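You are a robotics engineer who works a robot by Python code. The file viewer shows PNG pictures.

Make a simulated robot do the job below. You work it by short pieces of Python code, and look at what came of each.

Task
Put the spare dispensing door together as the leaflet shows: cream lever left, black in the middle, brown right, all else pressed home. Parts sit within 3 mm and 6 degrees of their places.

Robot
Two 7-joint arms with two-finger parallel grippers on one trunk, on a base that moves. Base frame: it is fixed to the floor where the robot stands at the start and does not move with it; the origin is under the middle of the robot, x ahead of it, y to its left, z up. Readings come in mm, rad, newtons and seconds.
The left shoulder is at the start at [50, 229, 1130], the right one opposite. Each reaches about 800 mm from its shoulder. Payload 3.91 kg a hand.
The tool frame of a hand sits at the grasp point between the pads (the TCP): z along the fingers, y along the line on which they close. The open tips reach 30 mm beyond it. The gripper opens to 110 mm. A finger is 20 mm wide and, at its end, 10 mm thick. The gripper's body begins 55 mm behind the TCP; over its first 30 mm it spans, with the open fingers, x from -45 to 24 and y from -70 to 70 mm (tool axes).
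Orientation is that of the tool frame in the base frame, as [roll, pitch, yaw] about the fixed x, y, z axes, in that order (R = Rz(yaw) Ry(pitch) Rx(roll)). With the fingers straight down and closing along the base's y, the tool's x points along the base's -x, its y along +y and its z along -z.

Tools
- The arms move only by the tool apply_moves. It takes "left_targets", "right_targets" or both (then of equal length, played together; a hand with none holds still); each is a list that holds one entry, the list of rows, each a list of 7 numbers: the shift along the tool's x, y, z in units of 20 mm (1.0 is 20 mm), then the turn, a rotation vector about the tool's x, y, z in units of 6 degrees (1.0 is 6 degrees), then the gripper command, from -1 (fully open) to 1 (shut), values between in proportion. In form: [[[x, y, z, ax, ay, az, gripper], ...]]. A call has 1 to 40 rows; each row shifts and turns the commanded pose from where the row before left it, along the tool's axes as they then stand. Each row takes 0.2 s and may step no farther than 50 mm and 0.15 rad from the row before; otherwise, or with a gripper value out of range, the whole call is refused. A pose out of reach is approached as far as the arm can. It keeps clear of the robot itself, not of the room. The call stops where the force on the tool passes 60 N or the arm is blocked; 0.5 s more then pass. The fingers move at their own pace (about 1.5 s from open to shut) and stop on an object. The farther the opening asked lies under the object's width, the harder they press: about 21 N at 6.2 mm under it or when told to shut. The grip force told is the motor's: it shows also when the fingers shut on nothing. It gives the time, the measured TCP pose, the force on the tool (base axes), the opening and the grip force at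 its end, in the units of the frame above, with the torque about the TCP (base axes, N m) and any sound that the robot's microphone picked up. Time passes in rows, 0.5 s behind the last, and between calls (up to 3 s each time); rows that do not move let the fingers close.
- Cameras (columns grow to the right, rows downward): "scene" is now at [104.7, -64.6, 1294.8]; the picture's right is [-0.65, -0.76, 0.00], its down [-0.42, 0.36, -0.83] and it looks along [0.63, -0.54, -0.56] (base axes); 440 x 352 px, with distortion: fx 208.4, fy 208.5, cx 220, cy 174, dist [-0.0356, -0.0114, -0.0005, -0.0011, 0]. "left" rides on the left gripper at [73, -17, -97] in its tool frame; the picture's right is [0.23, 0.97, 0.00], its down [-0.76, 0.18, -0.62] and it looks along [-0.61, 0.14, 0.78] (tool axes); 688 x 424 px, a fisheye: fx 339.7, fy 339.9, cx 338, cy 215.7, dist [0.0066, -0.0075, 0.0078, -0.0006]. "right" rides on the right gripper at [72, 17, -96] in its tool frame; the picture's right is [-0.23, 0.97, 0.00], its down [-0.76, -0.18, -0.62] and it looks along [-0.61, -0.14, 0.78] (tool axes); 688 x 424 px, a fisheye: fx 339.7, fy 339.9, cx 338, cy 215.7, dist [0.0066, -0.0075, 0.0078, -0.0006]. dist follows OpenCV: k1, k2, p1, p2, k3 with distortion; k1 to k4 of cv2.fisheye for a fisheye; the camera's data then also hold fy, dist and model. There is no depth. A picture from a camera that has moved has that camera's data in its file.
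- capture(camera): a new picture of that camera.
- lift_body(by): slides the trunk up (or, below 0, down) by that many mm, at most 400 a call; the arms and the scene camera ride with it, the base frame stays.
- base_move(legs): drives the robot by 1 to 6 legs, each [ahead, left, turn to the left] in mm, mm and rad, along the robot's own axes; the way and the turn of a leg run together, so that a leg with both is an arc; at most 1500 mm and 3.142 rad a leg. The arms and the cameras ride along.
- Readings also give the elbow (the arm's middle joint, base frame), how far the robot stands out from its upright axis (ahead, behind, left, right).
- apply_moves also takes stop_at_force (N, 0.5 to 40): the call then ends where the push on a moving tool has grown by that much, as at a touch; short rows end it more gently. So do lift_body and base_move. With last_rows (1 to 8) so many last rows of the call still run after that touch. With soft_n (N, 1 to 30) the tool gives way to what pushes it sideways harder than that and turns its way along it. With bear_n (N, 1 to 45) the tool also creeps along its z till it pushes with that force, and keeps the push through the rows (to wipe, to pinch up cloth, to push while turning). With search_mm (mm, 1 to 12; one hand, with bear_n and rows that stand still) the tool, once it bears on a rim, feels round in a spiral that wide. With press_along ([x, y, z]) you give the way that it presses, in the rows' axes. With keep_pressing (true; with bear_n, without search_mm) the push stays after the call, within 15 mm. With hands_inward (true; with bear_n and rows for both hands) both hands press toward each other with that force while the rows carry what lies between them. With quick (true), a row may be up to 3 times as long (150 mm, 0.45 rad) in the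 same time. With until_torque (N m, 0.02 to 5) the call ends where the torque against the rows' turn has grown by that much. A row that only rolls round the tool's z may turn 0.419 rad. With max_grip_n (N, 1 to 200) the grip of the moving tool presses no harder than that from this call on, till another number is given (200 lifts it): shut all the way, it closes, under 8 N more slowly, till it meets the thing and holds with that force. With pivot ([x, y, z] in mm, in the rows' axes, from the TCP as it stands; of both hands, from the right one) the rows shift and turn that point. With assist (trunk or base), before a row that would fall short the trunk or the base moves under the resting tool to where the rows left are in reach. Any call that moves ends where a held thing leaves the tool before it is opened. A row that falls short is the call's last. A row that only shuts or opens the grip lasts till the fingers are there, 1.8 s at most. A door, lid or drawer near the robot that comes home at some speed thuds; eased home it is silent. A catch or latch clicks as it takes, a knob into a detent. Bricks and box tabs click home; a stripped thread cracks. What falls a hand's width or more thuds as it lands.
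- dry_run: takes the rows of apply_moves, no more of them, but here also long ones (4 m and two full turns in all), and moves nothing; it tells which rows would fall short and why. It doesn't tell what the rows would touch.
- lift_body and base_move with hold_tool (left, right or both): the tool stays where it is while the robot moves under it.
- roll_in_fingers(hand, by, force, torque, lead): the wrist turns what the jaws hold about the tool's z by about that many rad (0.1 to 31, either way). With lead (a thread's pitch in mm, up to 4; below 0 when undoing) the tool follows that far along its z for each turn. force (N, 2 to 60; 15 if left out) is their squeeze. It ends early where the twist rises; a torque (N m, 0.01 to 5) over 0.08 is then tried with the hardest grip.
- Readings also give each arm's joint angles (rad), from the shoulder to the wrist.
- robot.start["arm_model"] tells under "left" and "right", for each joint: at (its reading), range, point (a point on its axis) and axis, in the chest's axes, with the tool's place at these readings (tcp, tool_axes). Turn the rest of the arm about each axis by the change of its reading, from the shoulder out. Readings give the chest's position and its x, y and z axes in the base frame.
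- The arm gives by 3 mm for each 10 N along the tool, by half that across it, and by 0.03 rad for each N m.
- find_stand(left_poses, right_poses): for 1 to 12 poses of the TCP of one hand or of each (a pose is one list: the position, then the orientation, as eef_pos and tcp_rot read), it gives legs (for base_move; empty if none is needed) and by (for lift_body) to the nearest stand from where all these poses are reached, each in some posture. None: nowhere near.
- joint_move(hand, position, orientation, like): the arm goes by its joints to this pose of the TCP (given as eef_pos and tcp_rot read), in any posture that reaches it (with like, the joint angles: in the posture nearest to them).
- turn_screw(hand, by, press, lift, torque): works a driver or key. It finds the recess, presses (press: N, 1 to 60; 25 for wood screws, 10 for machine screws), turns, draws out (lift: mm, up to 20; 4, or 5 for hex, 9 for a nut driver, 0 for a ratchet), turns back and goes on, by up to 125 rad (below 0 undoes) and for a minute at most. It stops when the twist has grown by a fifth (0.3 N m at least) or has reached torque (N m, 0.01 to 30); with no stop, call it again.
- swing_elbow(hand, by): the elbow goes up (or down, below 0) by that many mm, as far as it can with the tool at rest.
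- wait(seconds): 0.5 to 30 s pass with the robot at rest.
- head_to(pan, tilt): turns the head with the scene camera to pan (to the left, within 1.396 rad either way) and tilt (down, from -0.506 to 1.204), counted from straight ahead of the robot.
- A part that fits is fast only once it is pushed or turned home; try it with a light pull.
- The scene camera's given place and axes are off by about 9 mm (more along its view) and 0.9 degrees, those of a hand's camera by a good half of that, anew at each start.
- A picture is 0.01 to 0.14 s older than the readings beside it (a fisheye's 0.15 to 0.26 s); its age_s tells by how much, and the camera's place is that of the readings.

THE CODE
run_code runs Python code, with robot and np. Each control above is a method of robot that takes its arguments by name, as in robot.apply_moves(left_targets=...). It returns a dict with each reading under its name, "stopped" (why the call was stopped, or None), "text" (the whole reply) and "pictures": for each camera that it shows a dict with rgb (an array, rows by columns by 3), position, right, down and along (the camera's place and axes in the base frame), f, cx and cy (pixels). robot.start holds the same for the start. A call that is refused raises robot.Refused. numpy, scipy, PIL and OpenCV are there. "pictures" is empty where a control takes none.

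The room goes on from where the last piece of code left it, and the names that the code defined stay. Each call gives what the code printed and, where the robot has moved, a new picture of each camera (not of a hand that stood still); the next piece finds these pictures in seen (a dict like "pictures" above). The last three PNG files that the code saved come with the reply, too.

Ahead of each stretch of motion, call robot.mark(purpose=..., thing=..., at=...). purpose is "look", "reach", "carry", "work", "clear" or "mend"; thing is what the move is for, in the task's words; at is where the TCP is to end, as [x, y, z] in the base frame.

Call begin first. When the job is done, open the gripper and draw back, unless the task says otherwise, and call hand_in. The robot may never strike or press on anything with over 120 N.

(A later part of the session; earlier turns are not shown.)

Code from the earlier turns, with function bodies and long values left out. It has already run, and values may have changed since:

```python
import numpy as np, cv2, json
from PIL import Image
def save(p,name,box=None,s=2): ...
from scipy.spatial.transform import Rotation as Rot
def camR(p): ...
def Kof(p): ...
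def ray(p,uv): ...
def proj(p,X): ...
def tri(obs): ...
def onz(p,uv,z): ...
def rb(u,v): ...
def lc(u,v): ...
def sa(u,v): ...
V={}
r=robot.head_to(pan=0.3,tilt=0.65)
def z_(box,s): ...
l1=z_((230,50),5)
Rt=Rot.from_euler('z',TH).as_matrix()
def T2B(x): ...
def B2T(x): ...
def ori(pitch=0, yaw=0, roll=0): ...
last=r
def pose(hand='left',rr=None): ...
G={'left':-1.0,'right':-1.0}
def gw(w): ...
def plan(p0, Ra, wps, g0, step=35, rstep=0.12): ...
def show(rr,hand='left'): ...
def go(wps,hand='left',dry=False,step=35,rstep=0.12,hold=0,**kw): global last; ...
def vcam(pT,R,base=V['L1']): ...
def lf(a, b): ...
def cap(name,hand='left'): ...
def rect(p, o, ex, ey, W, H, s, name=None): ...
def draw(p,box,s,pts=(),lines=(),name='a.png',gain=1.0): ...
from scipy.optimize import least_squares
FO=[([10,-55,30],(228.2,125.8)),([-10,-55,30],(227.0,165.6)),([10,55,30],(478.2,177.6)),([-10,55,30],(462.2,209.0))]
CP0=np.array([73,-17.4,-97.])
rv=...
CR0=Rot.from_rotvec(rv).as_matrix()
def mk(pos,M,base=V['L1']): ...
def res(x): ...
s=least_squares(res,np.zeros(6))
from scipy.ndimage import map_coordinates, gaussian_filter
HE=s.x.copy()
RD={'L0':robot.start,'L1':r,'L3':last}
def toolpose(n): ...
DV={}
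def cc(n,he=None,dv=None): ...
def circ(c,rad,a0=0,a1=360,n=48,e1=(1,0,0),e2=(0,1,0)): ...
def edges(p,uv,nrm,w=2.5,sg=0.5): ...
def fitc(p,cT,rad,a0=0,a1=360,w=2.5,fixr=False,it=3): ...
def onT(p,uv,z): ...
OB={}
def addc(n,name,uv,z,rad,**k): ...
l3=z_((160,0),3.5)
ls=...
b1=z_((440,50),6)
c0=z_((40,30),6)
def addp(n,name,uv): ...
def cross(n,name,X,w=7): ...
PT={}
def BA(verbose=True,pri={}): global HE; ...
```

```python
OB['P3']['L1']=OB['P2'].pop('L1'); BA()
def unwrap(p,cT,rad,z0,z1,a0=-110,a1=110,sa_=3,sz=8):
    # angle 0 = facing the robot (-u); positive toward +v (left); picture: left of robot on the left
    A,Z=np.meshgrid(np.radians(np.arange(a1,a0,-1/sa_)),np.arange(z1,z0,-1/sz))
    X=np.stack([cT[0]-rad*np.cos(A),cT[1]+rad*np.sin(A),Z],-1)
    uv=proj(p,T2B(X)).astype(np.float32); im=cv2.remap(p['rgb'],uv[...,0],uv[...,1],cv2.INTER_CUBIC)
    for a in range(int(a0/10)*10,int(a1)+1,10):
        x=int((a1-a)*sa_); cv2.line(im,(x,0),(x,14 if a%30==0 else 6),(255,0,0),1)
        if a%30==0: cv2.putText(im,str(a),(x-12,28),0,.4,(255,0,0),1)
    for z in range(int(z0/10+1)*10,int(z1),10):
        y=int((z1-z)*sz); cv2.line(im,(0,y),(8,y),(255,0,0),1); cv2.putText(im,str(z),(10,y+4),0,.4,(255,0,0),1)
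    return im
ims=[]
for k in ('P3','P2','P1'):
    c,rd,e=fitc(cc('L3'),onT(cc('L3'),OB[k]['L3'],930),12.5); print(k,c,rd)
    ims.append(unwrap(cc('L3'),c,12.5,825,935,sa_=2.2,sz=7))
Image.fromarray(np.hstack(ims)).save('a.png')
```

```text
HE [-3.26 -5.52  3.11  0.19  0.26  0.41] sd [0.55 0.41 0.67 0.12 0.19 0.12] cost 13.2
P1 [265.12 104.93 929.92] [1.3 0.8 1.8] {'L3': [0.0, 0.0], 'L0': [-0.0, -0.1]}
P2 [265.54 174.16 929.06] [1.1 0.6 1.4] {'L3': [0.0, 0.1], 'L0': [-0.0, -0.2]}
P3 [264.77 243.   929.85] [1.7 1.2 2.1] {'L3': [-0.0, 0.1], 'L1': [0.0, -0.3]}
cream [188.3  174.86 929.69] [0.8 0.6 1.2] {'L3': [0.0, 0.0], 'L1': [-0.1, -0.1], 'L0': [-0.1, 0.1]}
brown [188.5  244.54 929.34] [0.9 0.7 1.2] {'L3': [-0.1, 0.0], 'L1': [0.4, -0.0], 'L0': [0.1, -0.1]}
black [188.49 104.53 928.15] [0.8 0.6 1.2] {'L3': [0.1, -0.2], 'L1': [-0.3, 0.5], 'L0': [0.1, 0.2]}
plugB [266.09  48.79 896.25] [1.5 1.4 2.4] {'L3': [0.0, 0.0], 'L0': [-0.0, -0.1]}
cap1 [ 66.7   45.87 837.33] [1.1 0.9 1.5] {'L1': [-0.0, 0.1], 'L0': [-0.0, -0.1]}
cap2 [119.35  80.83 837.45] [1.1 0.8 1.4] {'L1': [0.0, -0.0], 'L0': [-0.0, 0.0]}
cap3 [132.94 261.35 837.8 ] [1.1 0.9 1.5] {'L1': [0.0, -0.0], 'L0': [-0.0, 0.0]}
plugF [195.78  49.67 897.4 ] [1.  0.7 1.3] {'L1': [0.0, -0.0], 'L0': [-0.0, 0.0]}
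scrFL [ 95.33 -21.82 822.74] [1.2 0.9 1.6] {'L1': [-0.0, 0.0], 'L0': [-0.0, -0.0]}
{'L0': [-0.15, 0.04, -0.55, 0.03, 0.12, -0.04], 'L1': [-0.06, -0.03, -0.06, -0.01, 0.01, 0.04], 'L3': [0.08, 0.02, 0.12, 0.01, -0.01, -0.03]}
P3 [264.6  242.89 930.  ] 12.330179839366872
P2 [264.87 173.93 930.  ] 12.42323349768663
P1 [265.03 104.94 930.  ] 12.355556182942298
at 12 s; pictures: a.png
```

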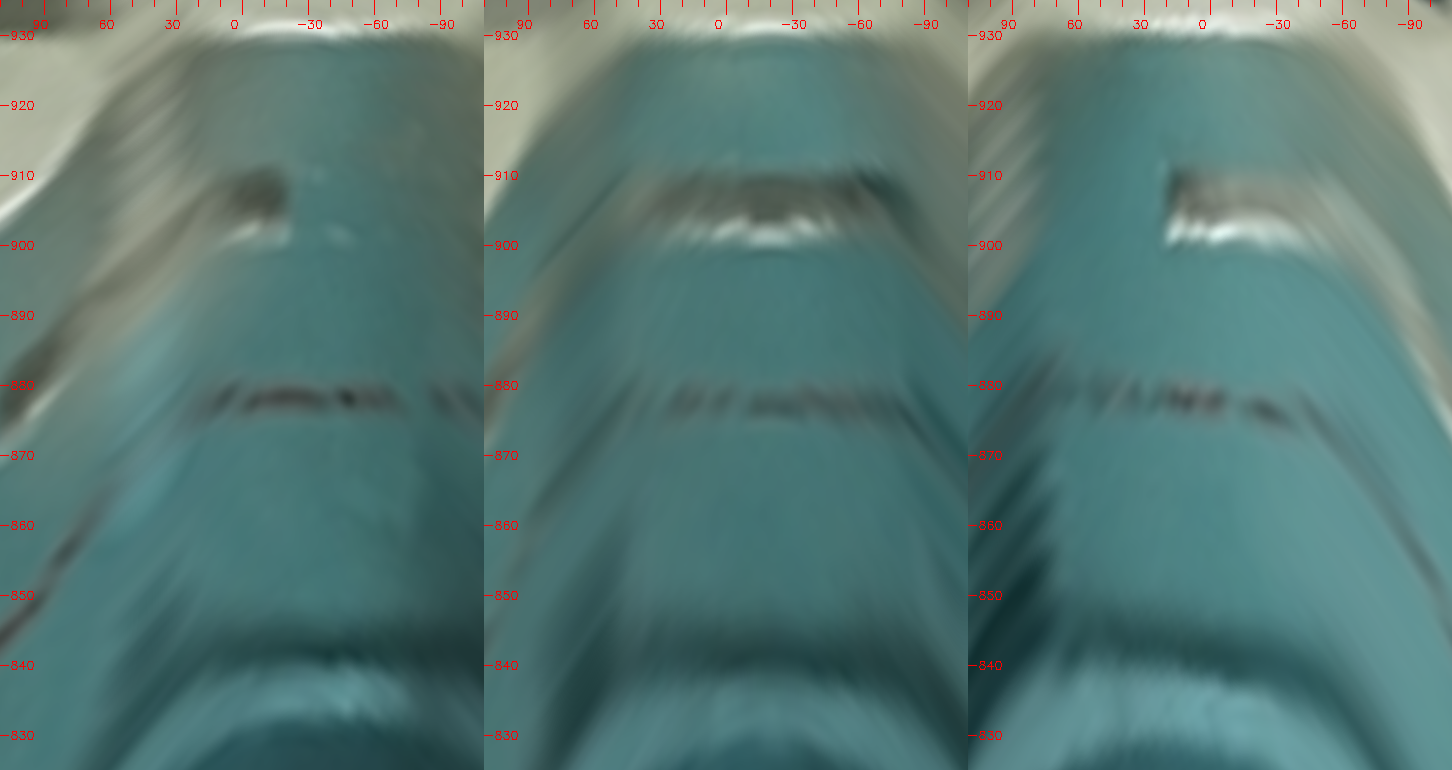

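```python
rows_=[]
row=[]
for k,n in (('P3','L1'),('P2','L0'),('P1','L0')):
    p=cc(n); c=onT(p,OB[k][n],930); az=np.degrees(np.arctan2(B2T(p['position'])[1]-c[1],c[0]-B2T(p['position'])[0])); print(k,n,az)
    row.append(unwrap(p,c,12.5,870,935,a0=-130,a1=130,sa_=1.9,sz=6))
rows_.append(np.hstack(row)); row=[]
for k,uv in (('P3',rb(1082,568)),('P2',rb(969,579)),('P1',rb(848,586))):
    p=V['R0']; c,rd,e=fitc(p,onT(p,uv,930),12.5,w=1.5,fixr=True); print(k,c,np.degrees(np.arctan2(B2T(p['position'])[1]-c[1],c[0]-B2T(p['position'])[0])))
    row.append(unwrap(p,c,12.5,870,935,a0=-130,a1=130,sa_=1.9,sz=6))
rows_.append(np.hstack(row))
Image.fromarray(np.vstack(rows_)).save('a.png')
save(V['L3'],'b.png',(225,60,475,200),6)
```

```text
P3 L1 -60.552065000197246
P2 L0 33.269743309487495
P1 L0 39.44377479081955
P3 [266.11 245.08 930.  ] -24.486295667693156
P2 [266.82 176.92 930.  ] -16.30343726486819
P1 [267.06 108.2  930.  ] -7.343942556525383
at 12 s; pictures: a.png, b.png
```

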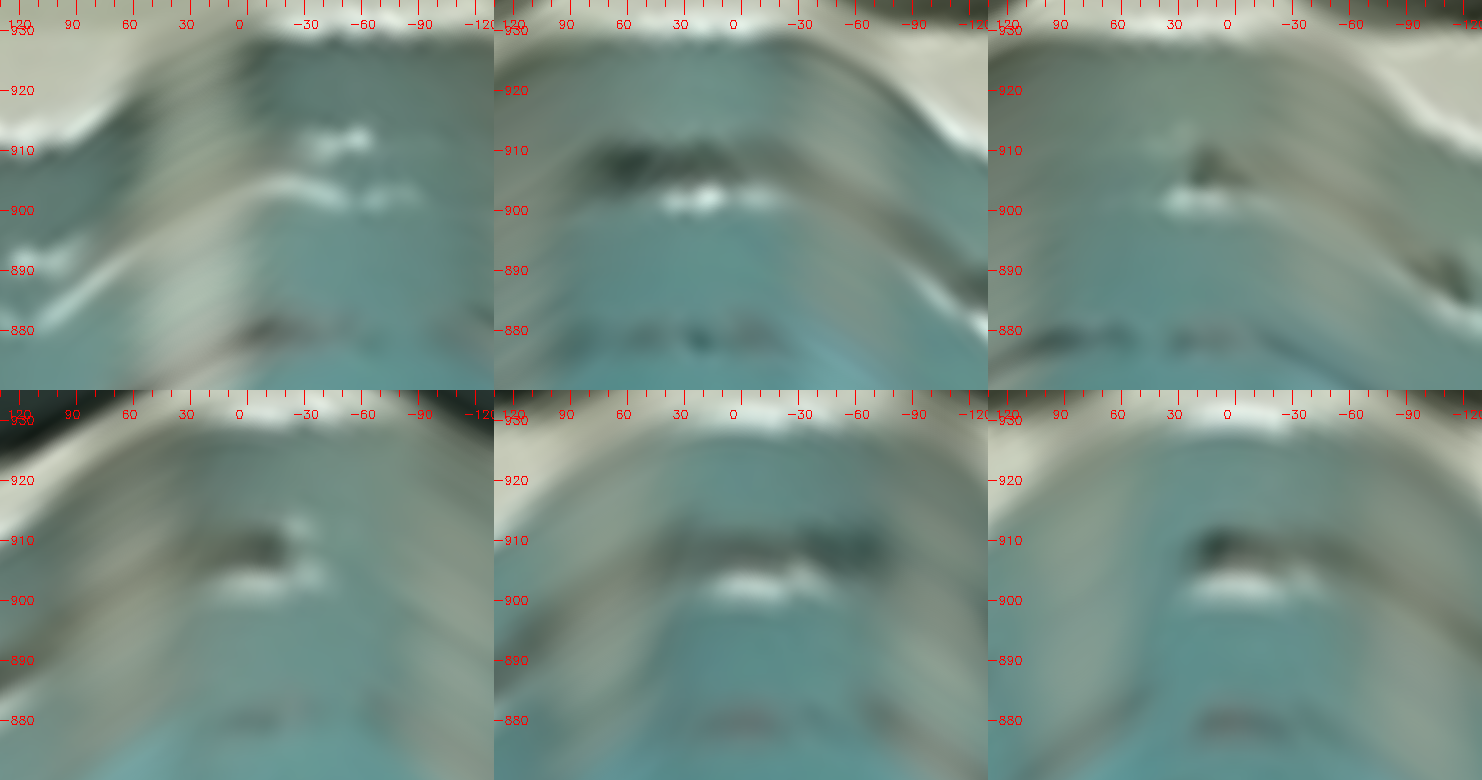

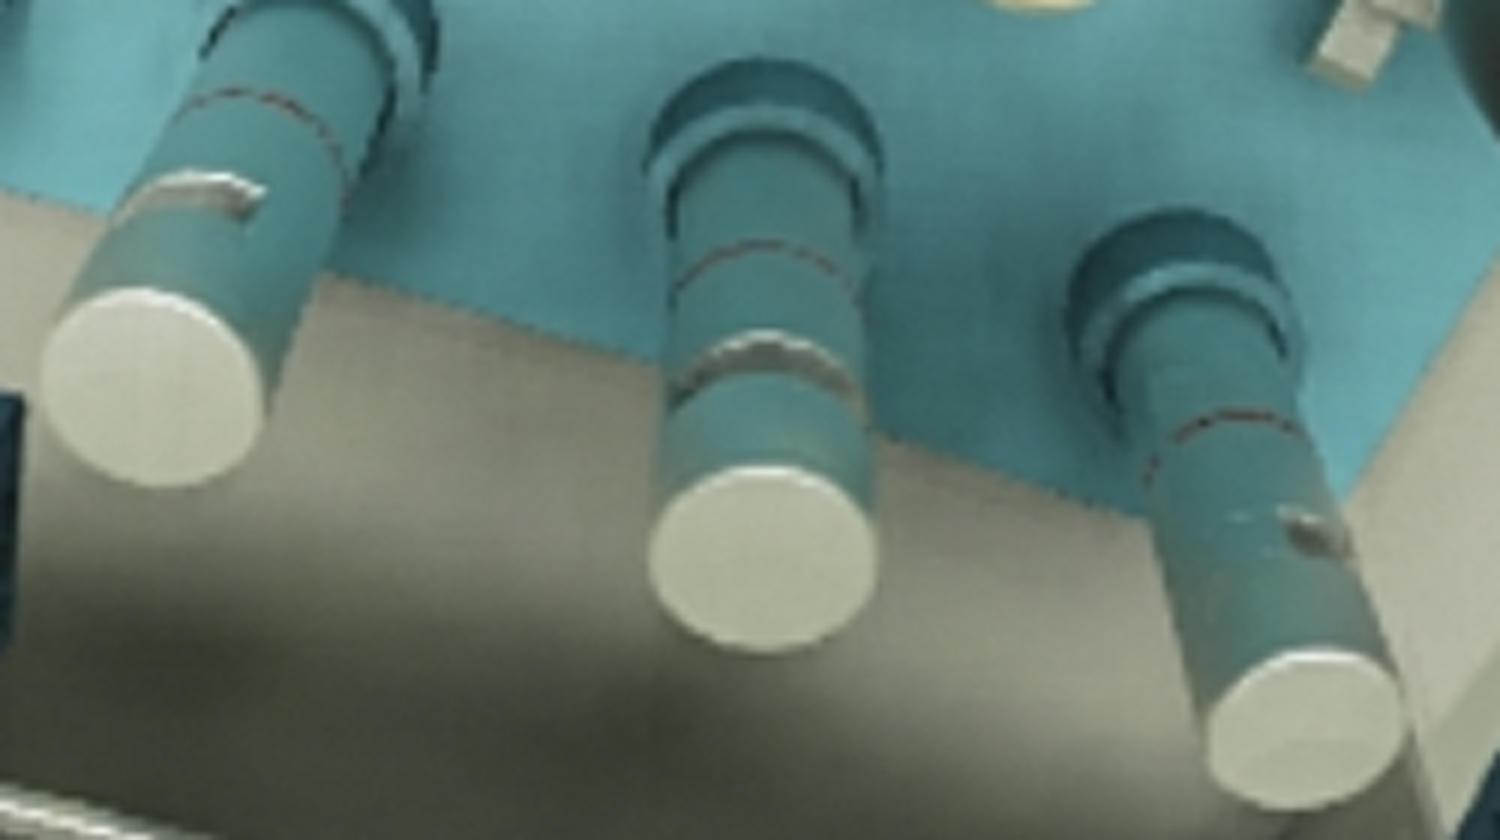

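```python
def at(pt,R,zt=21.0,xt=0.0):
    # TCP (table frame) that puts table point pt at tool (xt,0,zt)
    return np.array(pt,float)-Rt.T@R@np.array([xt,0,zt])
NV=[4]
def cap(name=None,hand='left'):
    if name is None: name='L%d'%NV[0]; NV[0]+=1
    V[name]=robot.capture(camera=hand)['pictures'][hand]; RD[name]=last
    p,R=toolpose(name); print(name,'tool',B2T(p)); return name
oP=ori(15,8)
g=at((265,174,921.5),oP)
robot.mark(purpose="reach",thing="middle piston",at=T2B(g).round().tolist())
rr=go([(g+[0,0,32],oP,gw(50))],step=20,hold=1)
n=cap(); p=cc(n)
ls=[addc(n,k,proj(p,T2B(PT[k])),930,12.4) for k in ('P2',)]
draw(p,(160,0,560,260),3.5,lines=ls);
```

```text
t 13.3 stop: None | T [261.94 174.21 974.5 ] z [0.257, 0.04, -0.966] y [-0.141, 0.99, 0.003] | F(T) [-0.21 -1.06 -0.3 ] M [ 0.   -0.01  0.  ] w 49.8 gf 0.0
   > left joints allow a turn about the tool's z of: [0.349, -5.585]
   err [2.33 0.97 0.72] [ 0.21 -0.04  0.1 ] q [1.763, 0.771, -1.815, 1.218, -1.55, 1.295, -2.564]
L4 tool [261.72 174.33 974.55]
L4 P2 [264.62 173.63 930.  ] 12.02 0.28
at 13 s; pictures: scene, left, a.png
```

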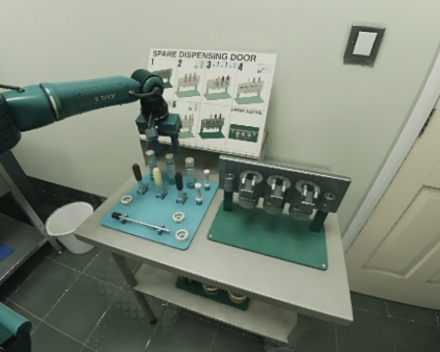

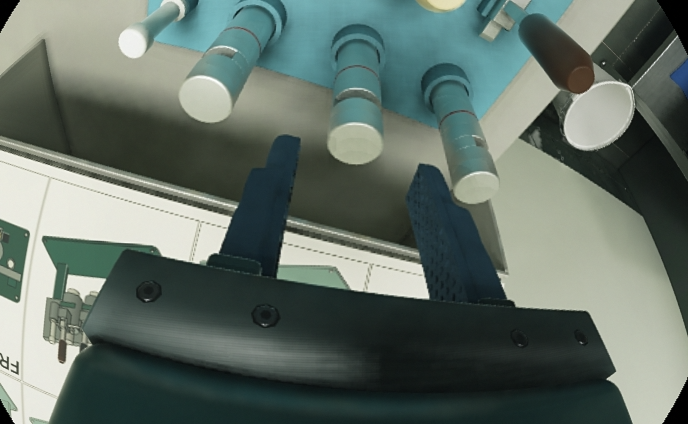

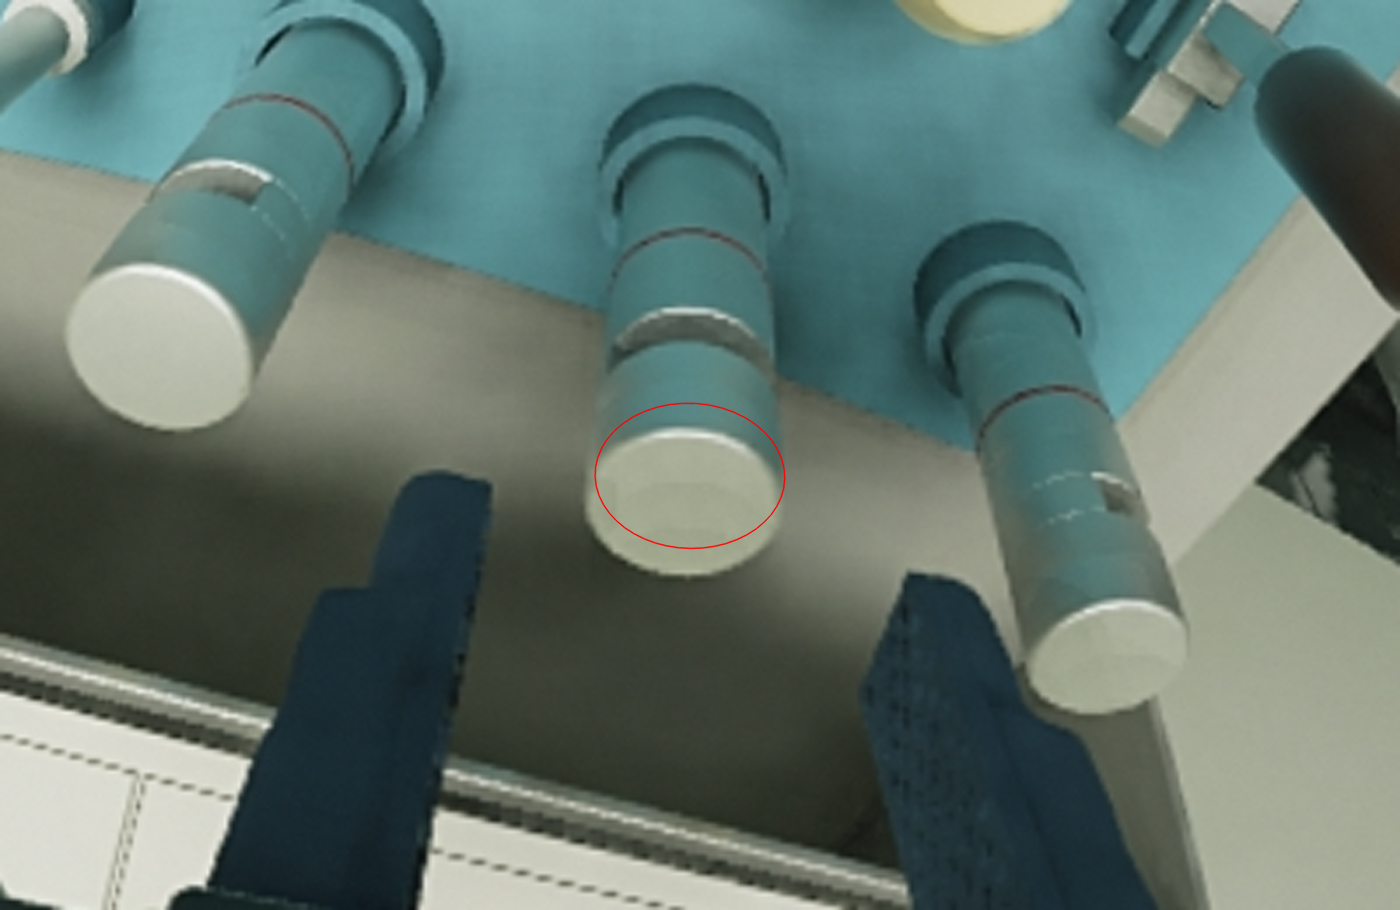

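```python
ls=[addc('L4',nm,l3(*uv),z,rd) for nm,uv,z,rd in [('P1',(160,345),930,12.5),('P2',(684,502),930,12.5),('P3',(1106,656),930,12.5)]]
ls+=[addc('L4','brown',(579,79),929,7),addc('L4','plugB',(132,43),896,9)]
draw(cc('L4'),(100,0,620,240),3,lines=ls,name='b.png')
BA()
ims=[]
for k in ('P3','P2','P1'):
    c,rd,e=fitc(cc('L4'),onT(cc('L4'),OB[k]['L4'],PT[k][2]),12.5); print(k,c,rd)
    ims.append(unwrap(cc('L4'),c,rd,865,940,sa_=2.2,sz=7))
Image.fromarray(np.hstack(ims)).save('a.png')
```

```text
L4 P1 [268.73 104.58 930.  ] 12.61 0.09
L4 P2 [269.08 174.55 930.  ] 12.62 0.06
L4 P3 [269.44 244.79 930.  ] 12.76 0.14
L4 brown [191.49 247.27 929.  ] 7.16 0.08
L4 plugB [269.64  48.24 896.  ] 9.06 0.12
HE [-2.4  -5.59  3.39  0.17 -0.1   0.38] sd [0.52 0.38 0.68 0.11 0.17 0.12] cost 24.5
P1 [267.03 104.94 930.49] [1.2 0.7 1.4] {'L3': [-0.0, -0.2], 'L0': [0.0, -0.1], 'L4': [0.0, 0.1]}
P2 [267.29 174.32 930.35] [1.1 0.5 1.1] {'L3': [-0.1, 0.1], 'L0': [-0.0, -0.1], 'L4': [0.1, -0.1]}
P3 [266.49 242.95 931.55] [1.4 0.9 1.4] {'L3': [-0.3, 0.3], 'L1': [-0.0, -0.2], 'L4': [0.2, -0.1]}
cream [189.91 175.08 930.56] [0.9 0.5 1.1] {'L3': [0.0, 0.0], 'L1': [-0.1, -0.2], 'L0': [-0.1, 0.1]}
brown [190.02 244.68 930.63] [0.9 0.6 1. ] {'L3': [0.1, 0.0], 'L1': [0.5, 0.0], 'L0': [-0.1, -0.0], 'L4': [-0.1, -0.0]}
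black [190.09 104.76 928.89] [0.9 0.5 1.1] {'L3': [0.1, -0.2], 'L1': [-0.3, 0.4], 'L0': [0.0, 0.2]}
plugB [268.75  48.49 895.89] [1.3 1.1 1.8] {'L3': [0.1, 0.1], 'L0': [0.1, -0.2], 'L4': [-0.1, -0.0]}
cap1 [ 68.98  46.23 837.07] [1.1 0.8 1.3] {'L1': [-0.0, 0.1], 'L0': [-0.0, -0.1]}
cap2 [121.64  81.2  837.56] [1.1 0.8 1.3] {'L1': [0.0, -0.1], 'L0': [-0.0, 0.1]}
cap3 [135.19 261.66 838.35] [1.1 0.8 1.3] {'L1': [0.0, -0.0], 'L0': [-0.0, 0.0]}
plugF [197.73  50.02 897.97] [1.  0.6 1.1] {'L1': [0.0, -0.1], 'L0': [-0.0, 0.1]}
scrFL [ 97.76 -21.44 822.41] [1.1 0.8 1.4] {'L1': [-0.0, 0.0], 'L0': [-0.0, -0.0]}
{'L0': [0.0, -0.74, -0.75, 0.11, 0.15, -0.05], 'L1': [-0.11, -0.07, -0.07, -0.01, 0.02, 0.03], 'L3': [1.32, -0.1, 1.05, 0.04, -0.04, -0.1], 'L4': [-0.94, 0.26, -0.69, -0.05, 0.0, 0.05]}
P3 [266.62 242.92 931.55] 12.573772285447452
P2 [267.35 174.32 930.35] 12.56840071158986
P1 [266.96 104.93 930.49] 12.541440901780598
at 13 s; pictures: b.png, a.png
```

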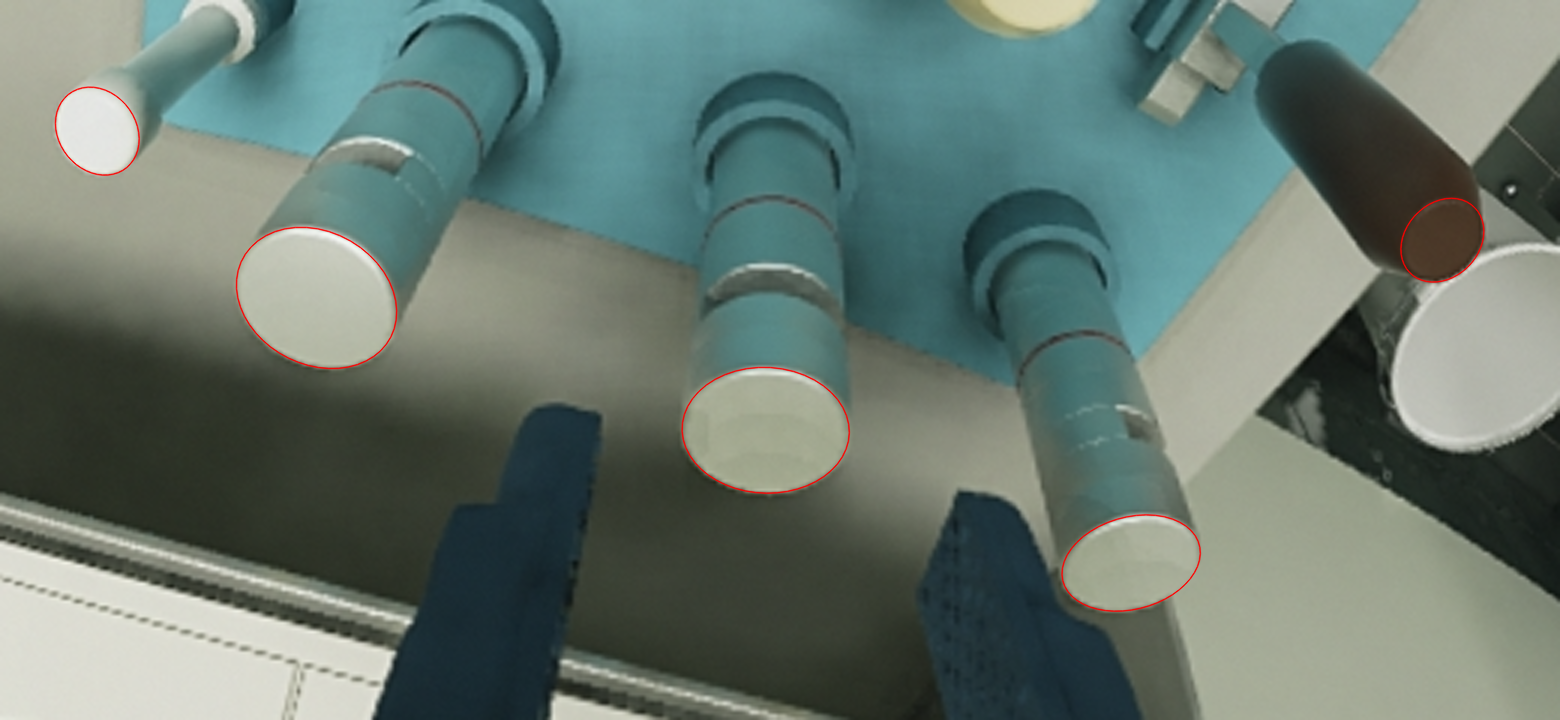

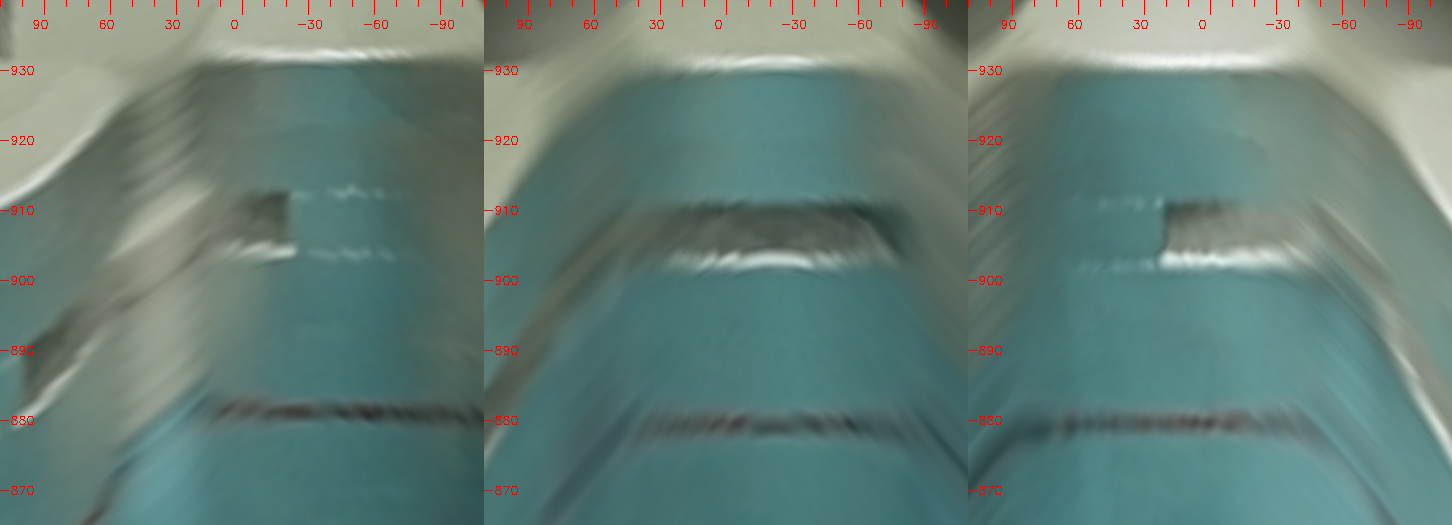

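```python
def truepose(n):
    p,R=toolpose(n); dv=DV.get(n,np.zeros(6)); return p+dv[:3],Rot.from_rotvec(np.radians(dv[3:])).as_matrix()@R
CMD={'left':truepose('L4')}
CM={}
def blend(a,b,k):
    return a[0]+k*(b[0]-a[0]), a[1]@Rot.from_rotvec(k*Rot.from_matrix(a[1].T@b[1]).as_rotvec()).as_matrix()
def go(wps,hand='left',dry=False,step=35,rstep=0.12,hold=0,k=0.2,**kw):
    global last
    p0,Ra=CMD[hand]
    wps=[(T2B(w[0]) if w[0] is not None else p0,)+tuple(w[1:]) for w in wps]
    rows,p,R,g=plan(p0,Ra,wps,G[hand],step,rstep)
    rows+=[[0,0,0,0,0,0,g]]*hold
    if dry:
        d=robot.dry_run(**{hand+'_targets':[rows]}); print(len(rows),'rows;',d['text']); return d
    rr=robot.apply_moves(**{hand+'_targets':[rows]},**kw); last=rr; G[hand]=g
    show(rr,hand); pm,Rm=pose(hand)
    print('   err',(pm-p)@Rt,np.degrees(Rot.from_matrix(Rm@R.T).as_rotvec()@Rt),'q',rr[hand+'_joint angles'],len(rows),'rows')
    if rr['stopped'] or 'bear_n' in kw or 'soft_n' in kw: CMD[hand]=(pm,Rm)
    elif np.linalg.norm(rr[hand+'_force'])>4: CMD[hand]=(p,R)
    else: CMD[hand]=blend((p,R),(pm,Rm),k)
    return rr
def cur(hand='left'): return B2T(CMD[hand][0])
def cap(name=None,hand='left'):
    if name is None: name='L%d'%NV[0]; NV[0]+=1
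    V[name]=robot.capture(camera=hand)['pictures'][hand]; RD[name]=last
    if np.linalg.norm(last['left_force'])<4: CM[name]=CMD['left']
    p,R=toolpose(name); print(name,'tool',B2T(p),'cmd',cur()); return name
def toolpose(n):
    c=V[n]; R=camR(c)@CR0.T; a=(c['position']-R@CP0,R)
    if n in RD: a=blend(a,pose('left',RD[n]),.5)
    if n in CM: a=blend(a,CM[n],.5)
    return a
g=at((267.3,174.3,922),oP)
robot.mark(purpose="reach",thing="middle piston",at=T2B(g).round().tolist())
rr=go([(g,oP,gw(42),12),(g,oP,1.0)])
n=cap(); save(V[n],'a.png',(240,0,480,260),5)
```

```text
t 15.0 stop: None | T [261.18 173.36 941.4 ] z [0.257, 0.04, -0.966] y [-0.141, 0.99, 0.003] | F(T) [-0.32 -0.47  0.4 ] M [ 0.   -0.01 -0.01] w 25.4 gf 21.3
   > left joints allow a turn about the tool's z of: [0.349, -5.411]
   err [-0.73 -0.18 -0.88] [ 0.21 -0.04  0.1 ] q [1.707, 0.771, -1.826, 1.227, -1.576, 1.236, -2.545] 4 rows
L5 tool [261.31 173.42 941.85] cmd [261.77 173.51 942.11]
at 15 s; pictures: scene, left, a.png
```

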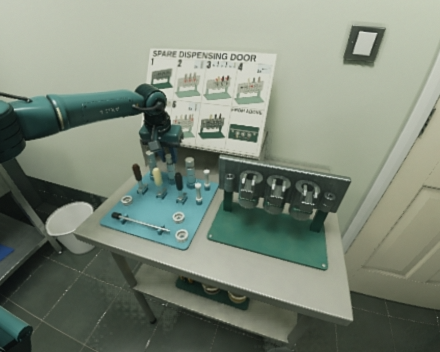

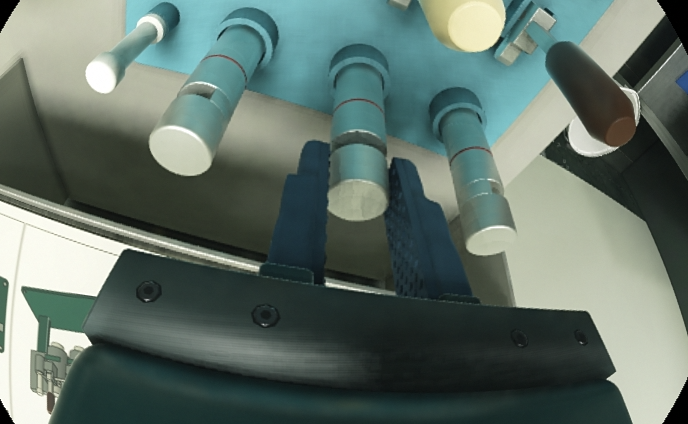

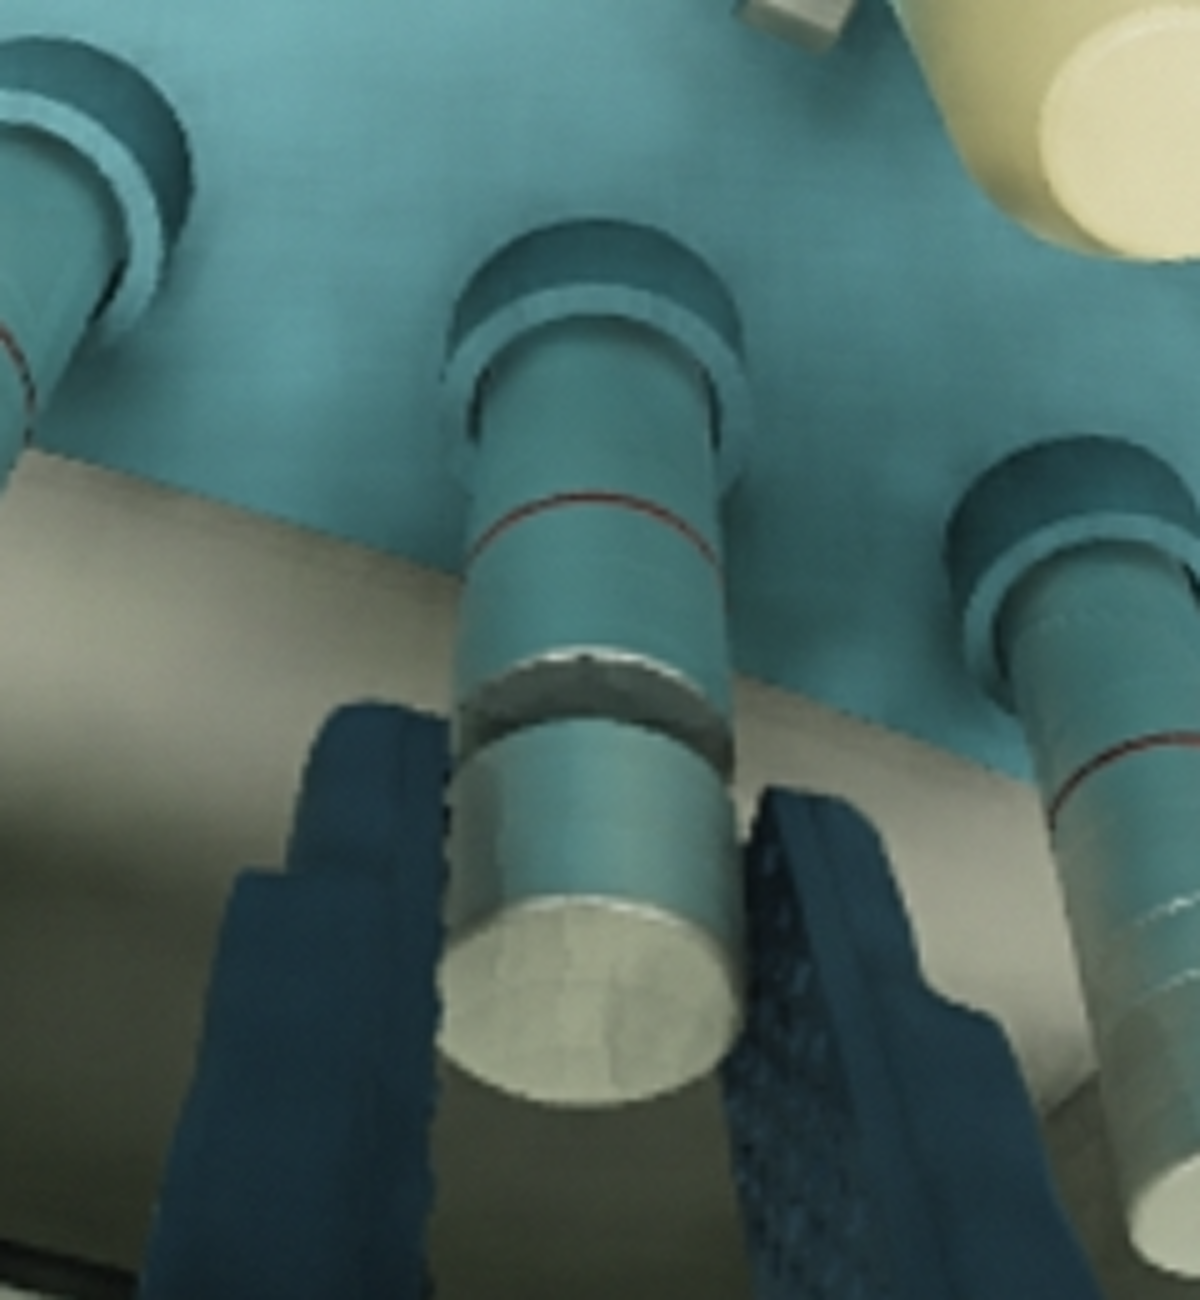

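```python
def addk(n,k,rd,w=4,**kw):
    p=cc(n); return addc(n,k,proj(p,T2B(PT[k])),PT[k][2],rd,w=w,**kw)
ls=[addk('L5',k,rd) for k,rd in (('P1',12.6),('P3',12.6),('brown',7.1),('plugB',9),('cream',7.1))]
BA()
p=cc('L5'); c,rd,e=fitc(p,PT['P2'],12.6,w=4); print(c,rd,e); ls.append(T2B(circ(c,rd)))
pt,Rt_=truepose('L5'); print('top in tool',Rt_.T@(T2B(c)-pt))
draw(p,(60,0,660,270),2.6,lines=ls,name='b.png')
ims=[unwrap(p,c,rd,890,935,sa_=3,sz=10)]
for k in ('P3','P1'): ims.append(unwrap(p,PT[k],12.6,890,935,a0=-70,a1=70,sa_=3,sz=10))
Image.fromarray(np.hstack(ims)).save('a.png')
```

```text
L5 P1 [268.14 104.82 930.49] 12.8 0.07
L5 P3 [267.34 243.58 931.55] 12.7 0.11
L5 brown [190.7  246.45 930.63] 7.22 0.1
L5 plugB [270.17  47.49 895.89] 9.26 0.17
L5 cream [190.36 175.74 930.56] 7.31 0.03
HE [-2.25 -5.66  3.47  0.15 -0.17  0.38] sd [0.48 0.36 0.67 0.1  0.15 0.11] cost 28.8
P1 [267.57 104.9  930.44] [0.9 0.5 1. ] {'L3': [-0.1, -0.2], 'L0': [0.2, -0.2], 'L4': [0.1, 0.0], 'L5': [-0.0, 0.1]}
P2 [267.38 174.36 930.95] [0.9 0.4 1. ] {'L3': [-0.1, 0.1], 'L0': [-0.0, -0.1], 'L4': [0.1, -0.1]}
P3 [267.56 243.97 930.83] [1.  0.7 0.9] {'L3': [-0.1, 0.4], 'L1': [-0.2, -0.2], 'L4': [0.1, -0.3], 'L5': [0.0, 0.1]}
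cream [190.01 175.1  931.08] [0.7 0.5 0.9] {'L3': [0.0, -0.1], 'L1': [0.0, -0.2], 'L0': [-0.1, 0.0], 'L5': [-0.0, 0.1]}
brown [190.19 244.56 931.36] [0.7 0.6 0.8] {'L3': [-0.0, 0.1], 'L1': [0.6, 0.1], 'L0': [-0.1, 0.0], 'L4': [-0.0, 0.1], 'L5': [-0.0, -0.2]}
black [190.27 104.84 929.32] [0.7 0.5 0.9] {'L3': [0.0, -0.2], 'L1': [-0.2, 0.3], 'L0': [0.1, 0.2]}
plugB [268.22  49.21 897.59] [1.  1.  1.3] {'L3': [0.2, 0.1], 'L0': [0.0, -0.1], 'L4': [-0.3, 0.1], 'L5': [0.1, -0.1]}
cap1 [ 69.38  46.28 837.41] [0.9 0.8 1.2] {'L1': [-0.0, 0.1], 'L0': [-0.0, -0.1]}
cap2 [122.01  81.24 837.97] [0.9 0.7 1.1] {'L1': [0.0, -0.0], 'L0': [-0.0, 0.0]}
cap3 [135.54 261.61 838.84] [0.9 0.7 1.2] {'L1': [0.0, -0.0], 'L0': [-0.0, 0.0]}
plugF [198.01  50.05 898.41] [0.8 0.6 1. ] {'L1': [0.0, -0.1], 'L0': [-0.0, 0.1]}
scrFL [ 98.17 -21.36 822.77] [0.9 0.8 1.3] {'L1': [-0.0, 0.0], 'L0': [-0.0, -0.0]}
{'L0': [0.02, -1.0, -0.75, 0.09, 0.15, -0.05], 'L1': [-0.11, -0.05, -0.08, -0.01, 0.02, 0.02], 'L3': [1.43, -0.1, 1.46, 0.05, -0.04, -0.09], 'L4': [-0.73, 0.32, -0.23, -0.07, 0.02, 0.03], 'L5': [-0.12, -0.05, -0.49, 0.0, -0.02, 0.02]}
[267.18 174.42 930.95] 12.548237981060028 0.08815369899996736
top in tool [-3.16  0.19 11.64]
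at 15 s; pictures: b.png, a.png
```

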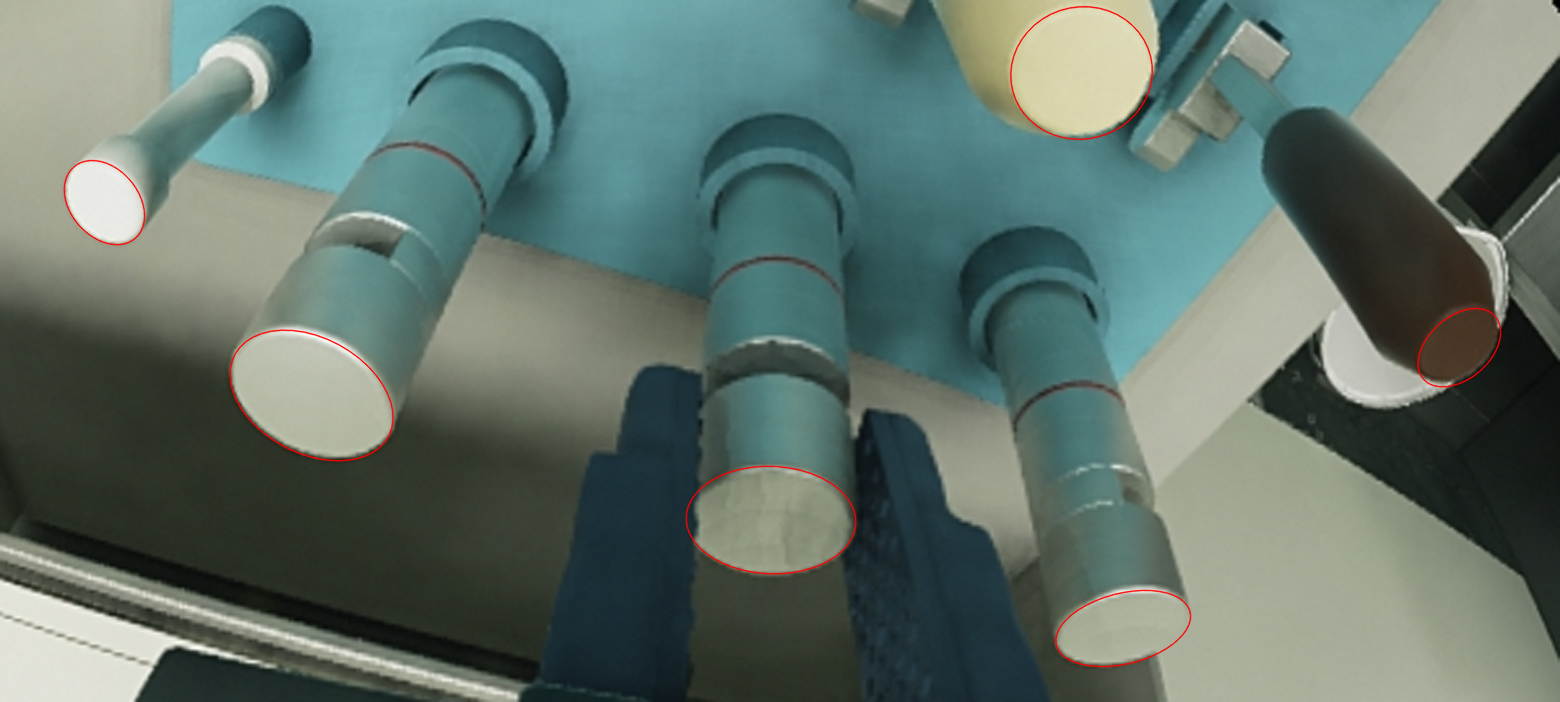

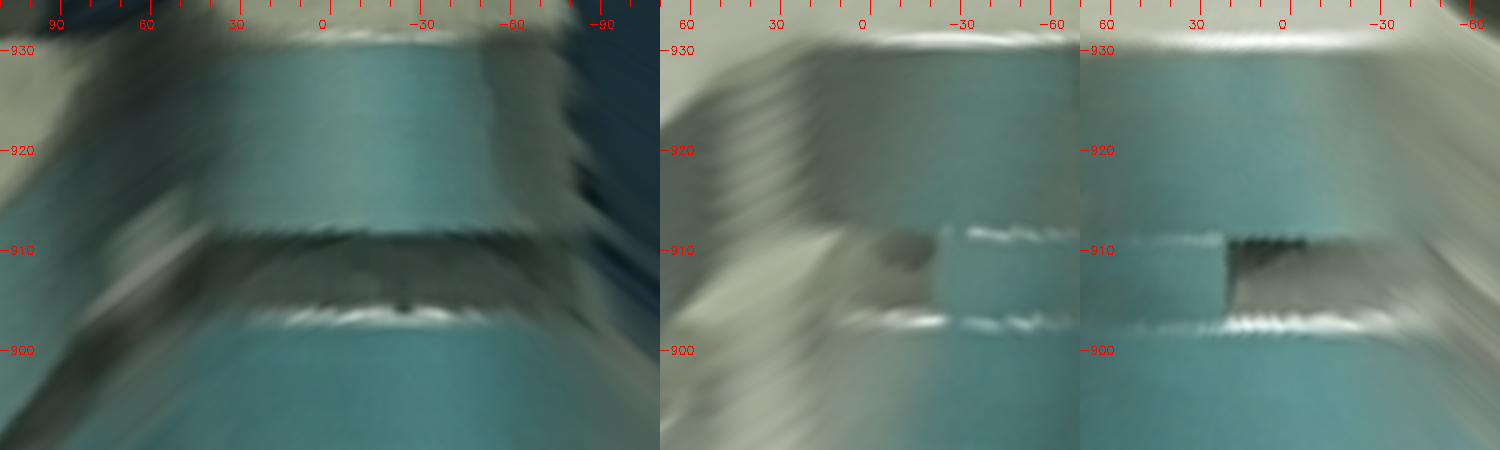

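```python
def top(p,cT,half,s,gain=1.0,grid=5,ring=None,mul=1.0):
    # view from above: up = +u (away from robot), left = +v
    im=rect(p,(cT[0]+half,cT[1]+half,cT[2]),(0,-1,0),(-1,0,0),2*half,2*half,s)
    im=np.ascontiguousarray(np.clip(255*mul*(im/255.)**(1/gain),0,255).astype(np.uint8)); c=int(half*s)
    if grid:
        for a in np.arange(-(half//grid)*grid,half+1e-6,grid):
            for b in np.arange(-(half//grid)*grid,half+1e-6,grid):
                cv2.circle(im,(int(c+a*s),int(c+b*s)),2 if (a==0 and b==0) else 1,(255,0,0),-1)
    if ring: cv2.circle(im,(c,c),int(ring*s),(255,255,0),1,cv2.LINE_AA)
    return im
p=cc('L5')
Image.fromarray(np.hstack([top(p,(PT[k][0],PT[k][1],902.6),16,15,ring=12.6,mul=1.7) for k in ('P3','P2','P1')])).save('a.png')
save((np.clip(V['L5']['rgb']*1.6,0,255)).astype(np.uint8),'b.png',(320,115,400,170),16)
```

```text
at 15 s; pictures: a.png, b.png
```

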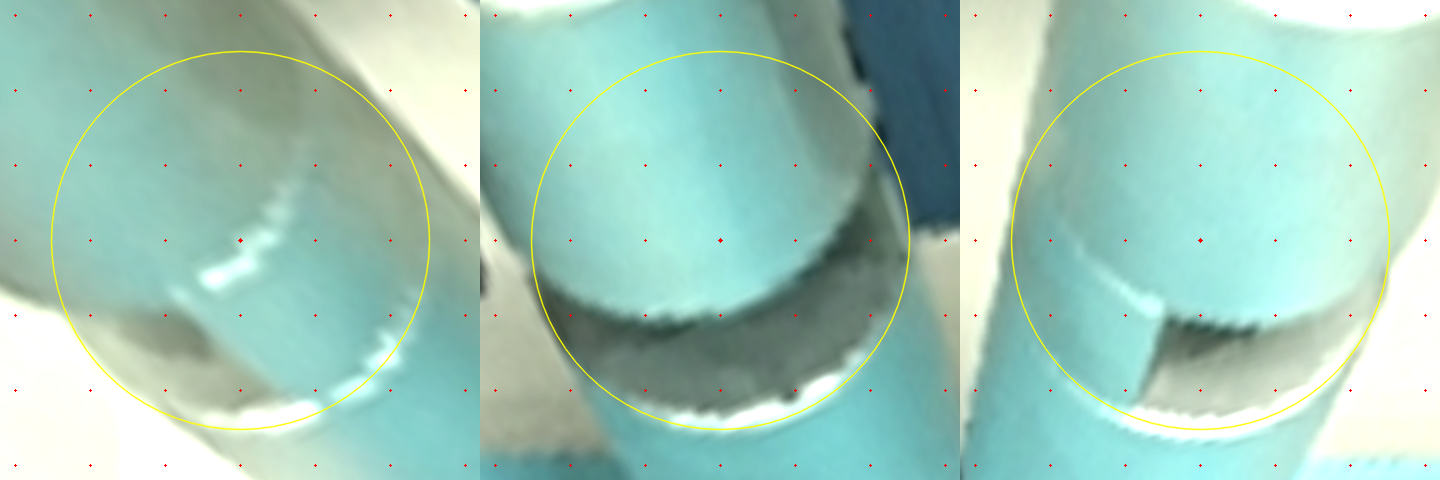

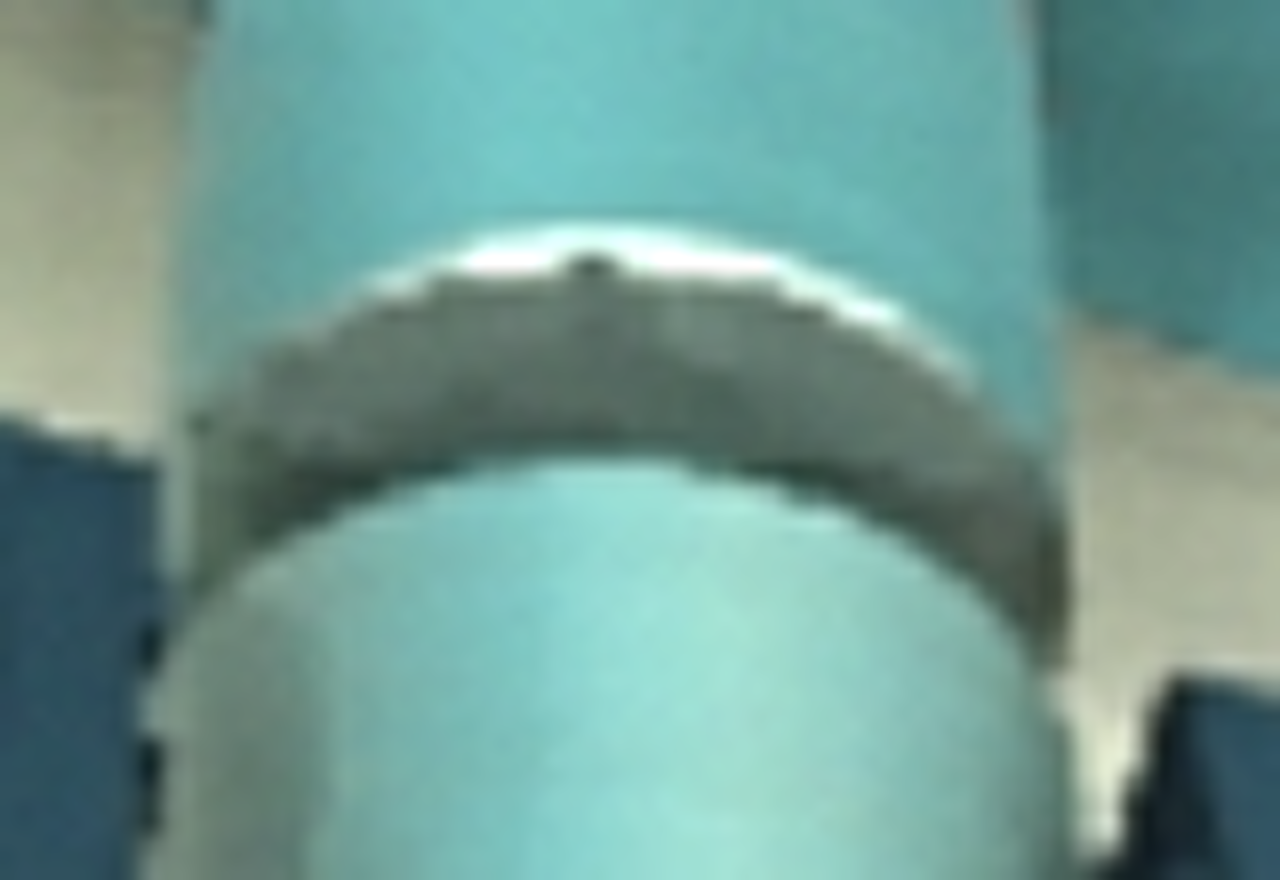

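```python
for nm,uv in (('bR',(421,388)),('bM',(685,447)),('bL',(932,508))):
    addc('L1',nm,l1(*uv),1000,13,w=2)
for nm,uv in (('hL',(1084,564)),('hR',(198,360))):
    addc('L1',nm,l1(*uv),980,10,w=2)
pt,Rr=truepose('L5')
IH=dict(top=Rr.T@(T2B(c)-pt),ax=Rr.T@np.array([0,0,-1.]))
oP2=ori(15,7)
def tcp_for(ptT,R,loc): return np.array(ptT,float)-Rt.T@R@np.array(loc)
c0_=cur()
h=tcp_for((150,-215,1148),oP2,IH['top'])
wps=[(c0_+[0,0,24],oP,None,12),(c0_+[-5,0,120],oP,None,35),((190,90,1135),oP,None,40),((150,-30,1162),oP2,None,42),(h+[0,30,2],oP2,None,42),(h,oP2,None,15)]
d=go(wps,dry=True)
```

```text
L1 bR [ 150.39 -222.18 1000.  ] 13.04 0.19
L1 bM [ 150.66 -162.42 1000.  ] 12.92 0.14
L1 bL [ 151.04 -102.75 1000.  ] 13.04 0.14
L1 hL [163.36 -51.22 980.  ] 11.68 0.19
L1 hR [ 162.39 -273.64  980.  ] 11.4 0.19
20 rows; every row is in reach
at 15 s; pictures: scene
```

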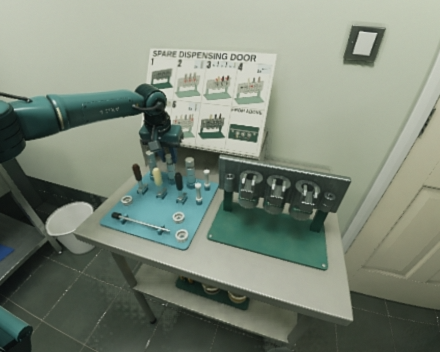

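```python
h=tcp_for((150.5,-222,1138),oP2,IH['top'])
wps=[(c0_+[0,0,24],oP,None,12),(c0_+[-5,0,120],oP,None,35),((190,90,1135),oP,None,40),((146,-30,1162),oP2,None,42),(h+[0,25,6],oP2,None,42),(h,oP2,None,15)]
robot.mark(purpose="carry",thing="first piston to the right barrel",at=T2B(h).round().tolist())
rr=go(wps,hold=1)
n=cap(); save(V[n],'a.png',(240,0,620,230),4)
```

```text
t 19.6 stop: None | T [ 144.1  -223.82 1147.8 ] z [0.256, 0.032, -0.966] y [-0.12, 0.993, 0.001] | F(T) [ 0.42  0.48 -3.8 ] M [-0.03  0.03 -0.02] w 25.4 gf 21.0
   > left joints allow a turn about the tool's z of: [1.047, -5.236]
   err [-0.41 -0.89 -0.62] [ 0.03  0.05 -0.09] q [2.098, -0.028, -1.644, 1.162, -1.306, 1.63, -1.852] 21 rows
L6 tool [ 144.31 -223.38 1148.24] cmd [ 144.42 -223.1  1148.3 ]
at 20 s; pictures: scene, left, a.png
```

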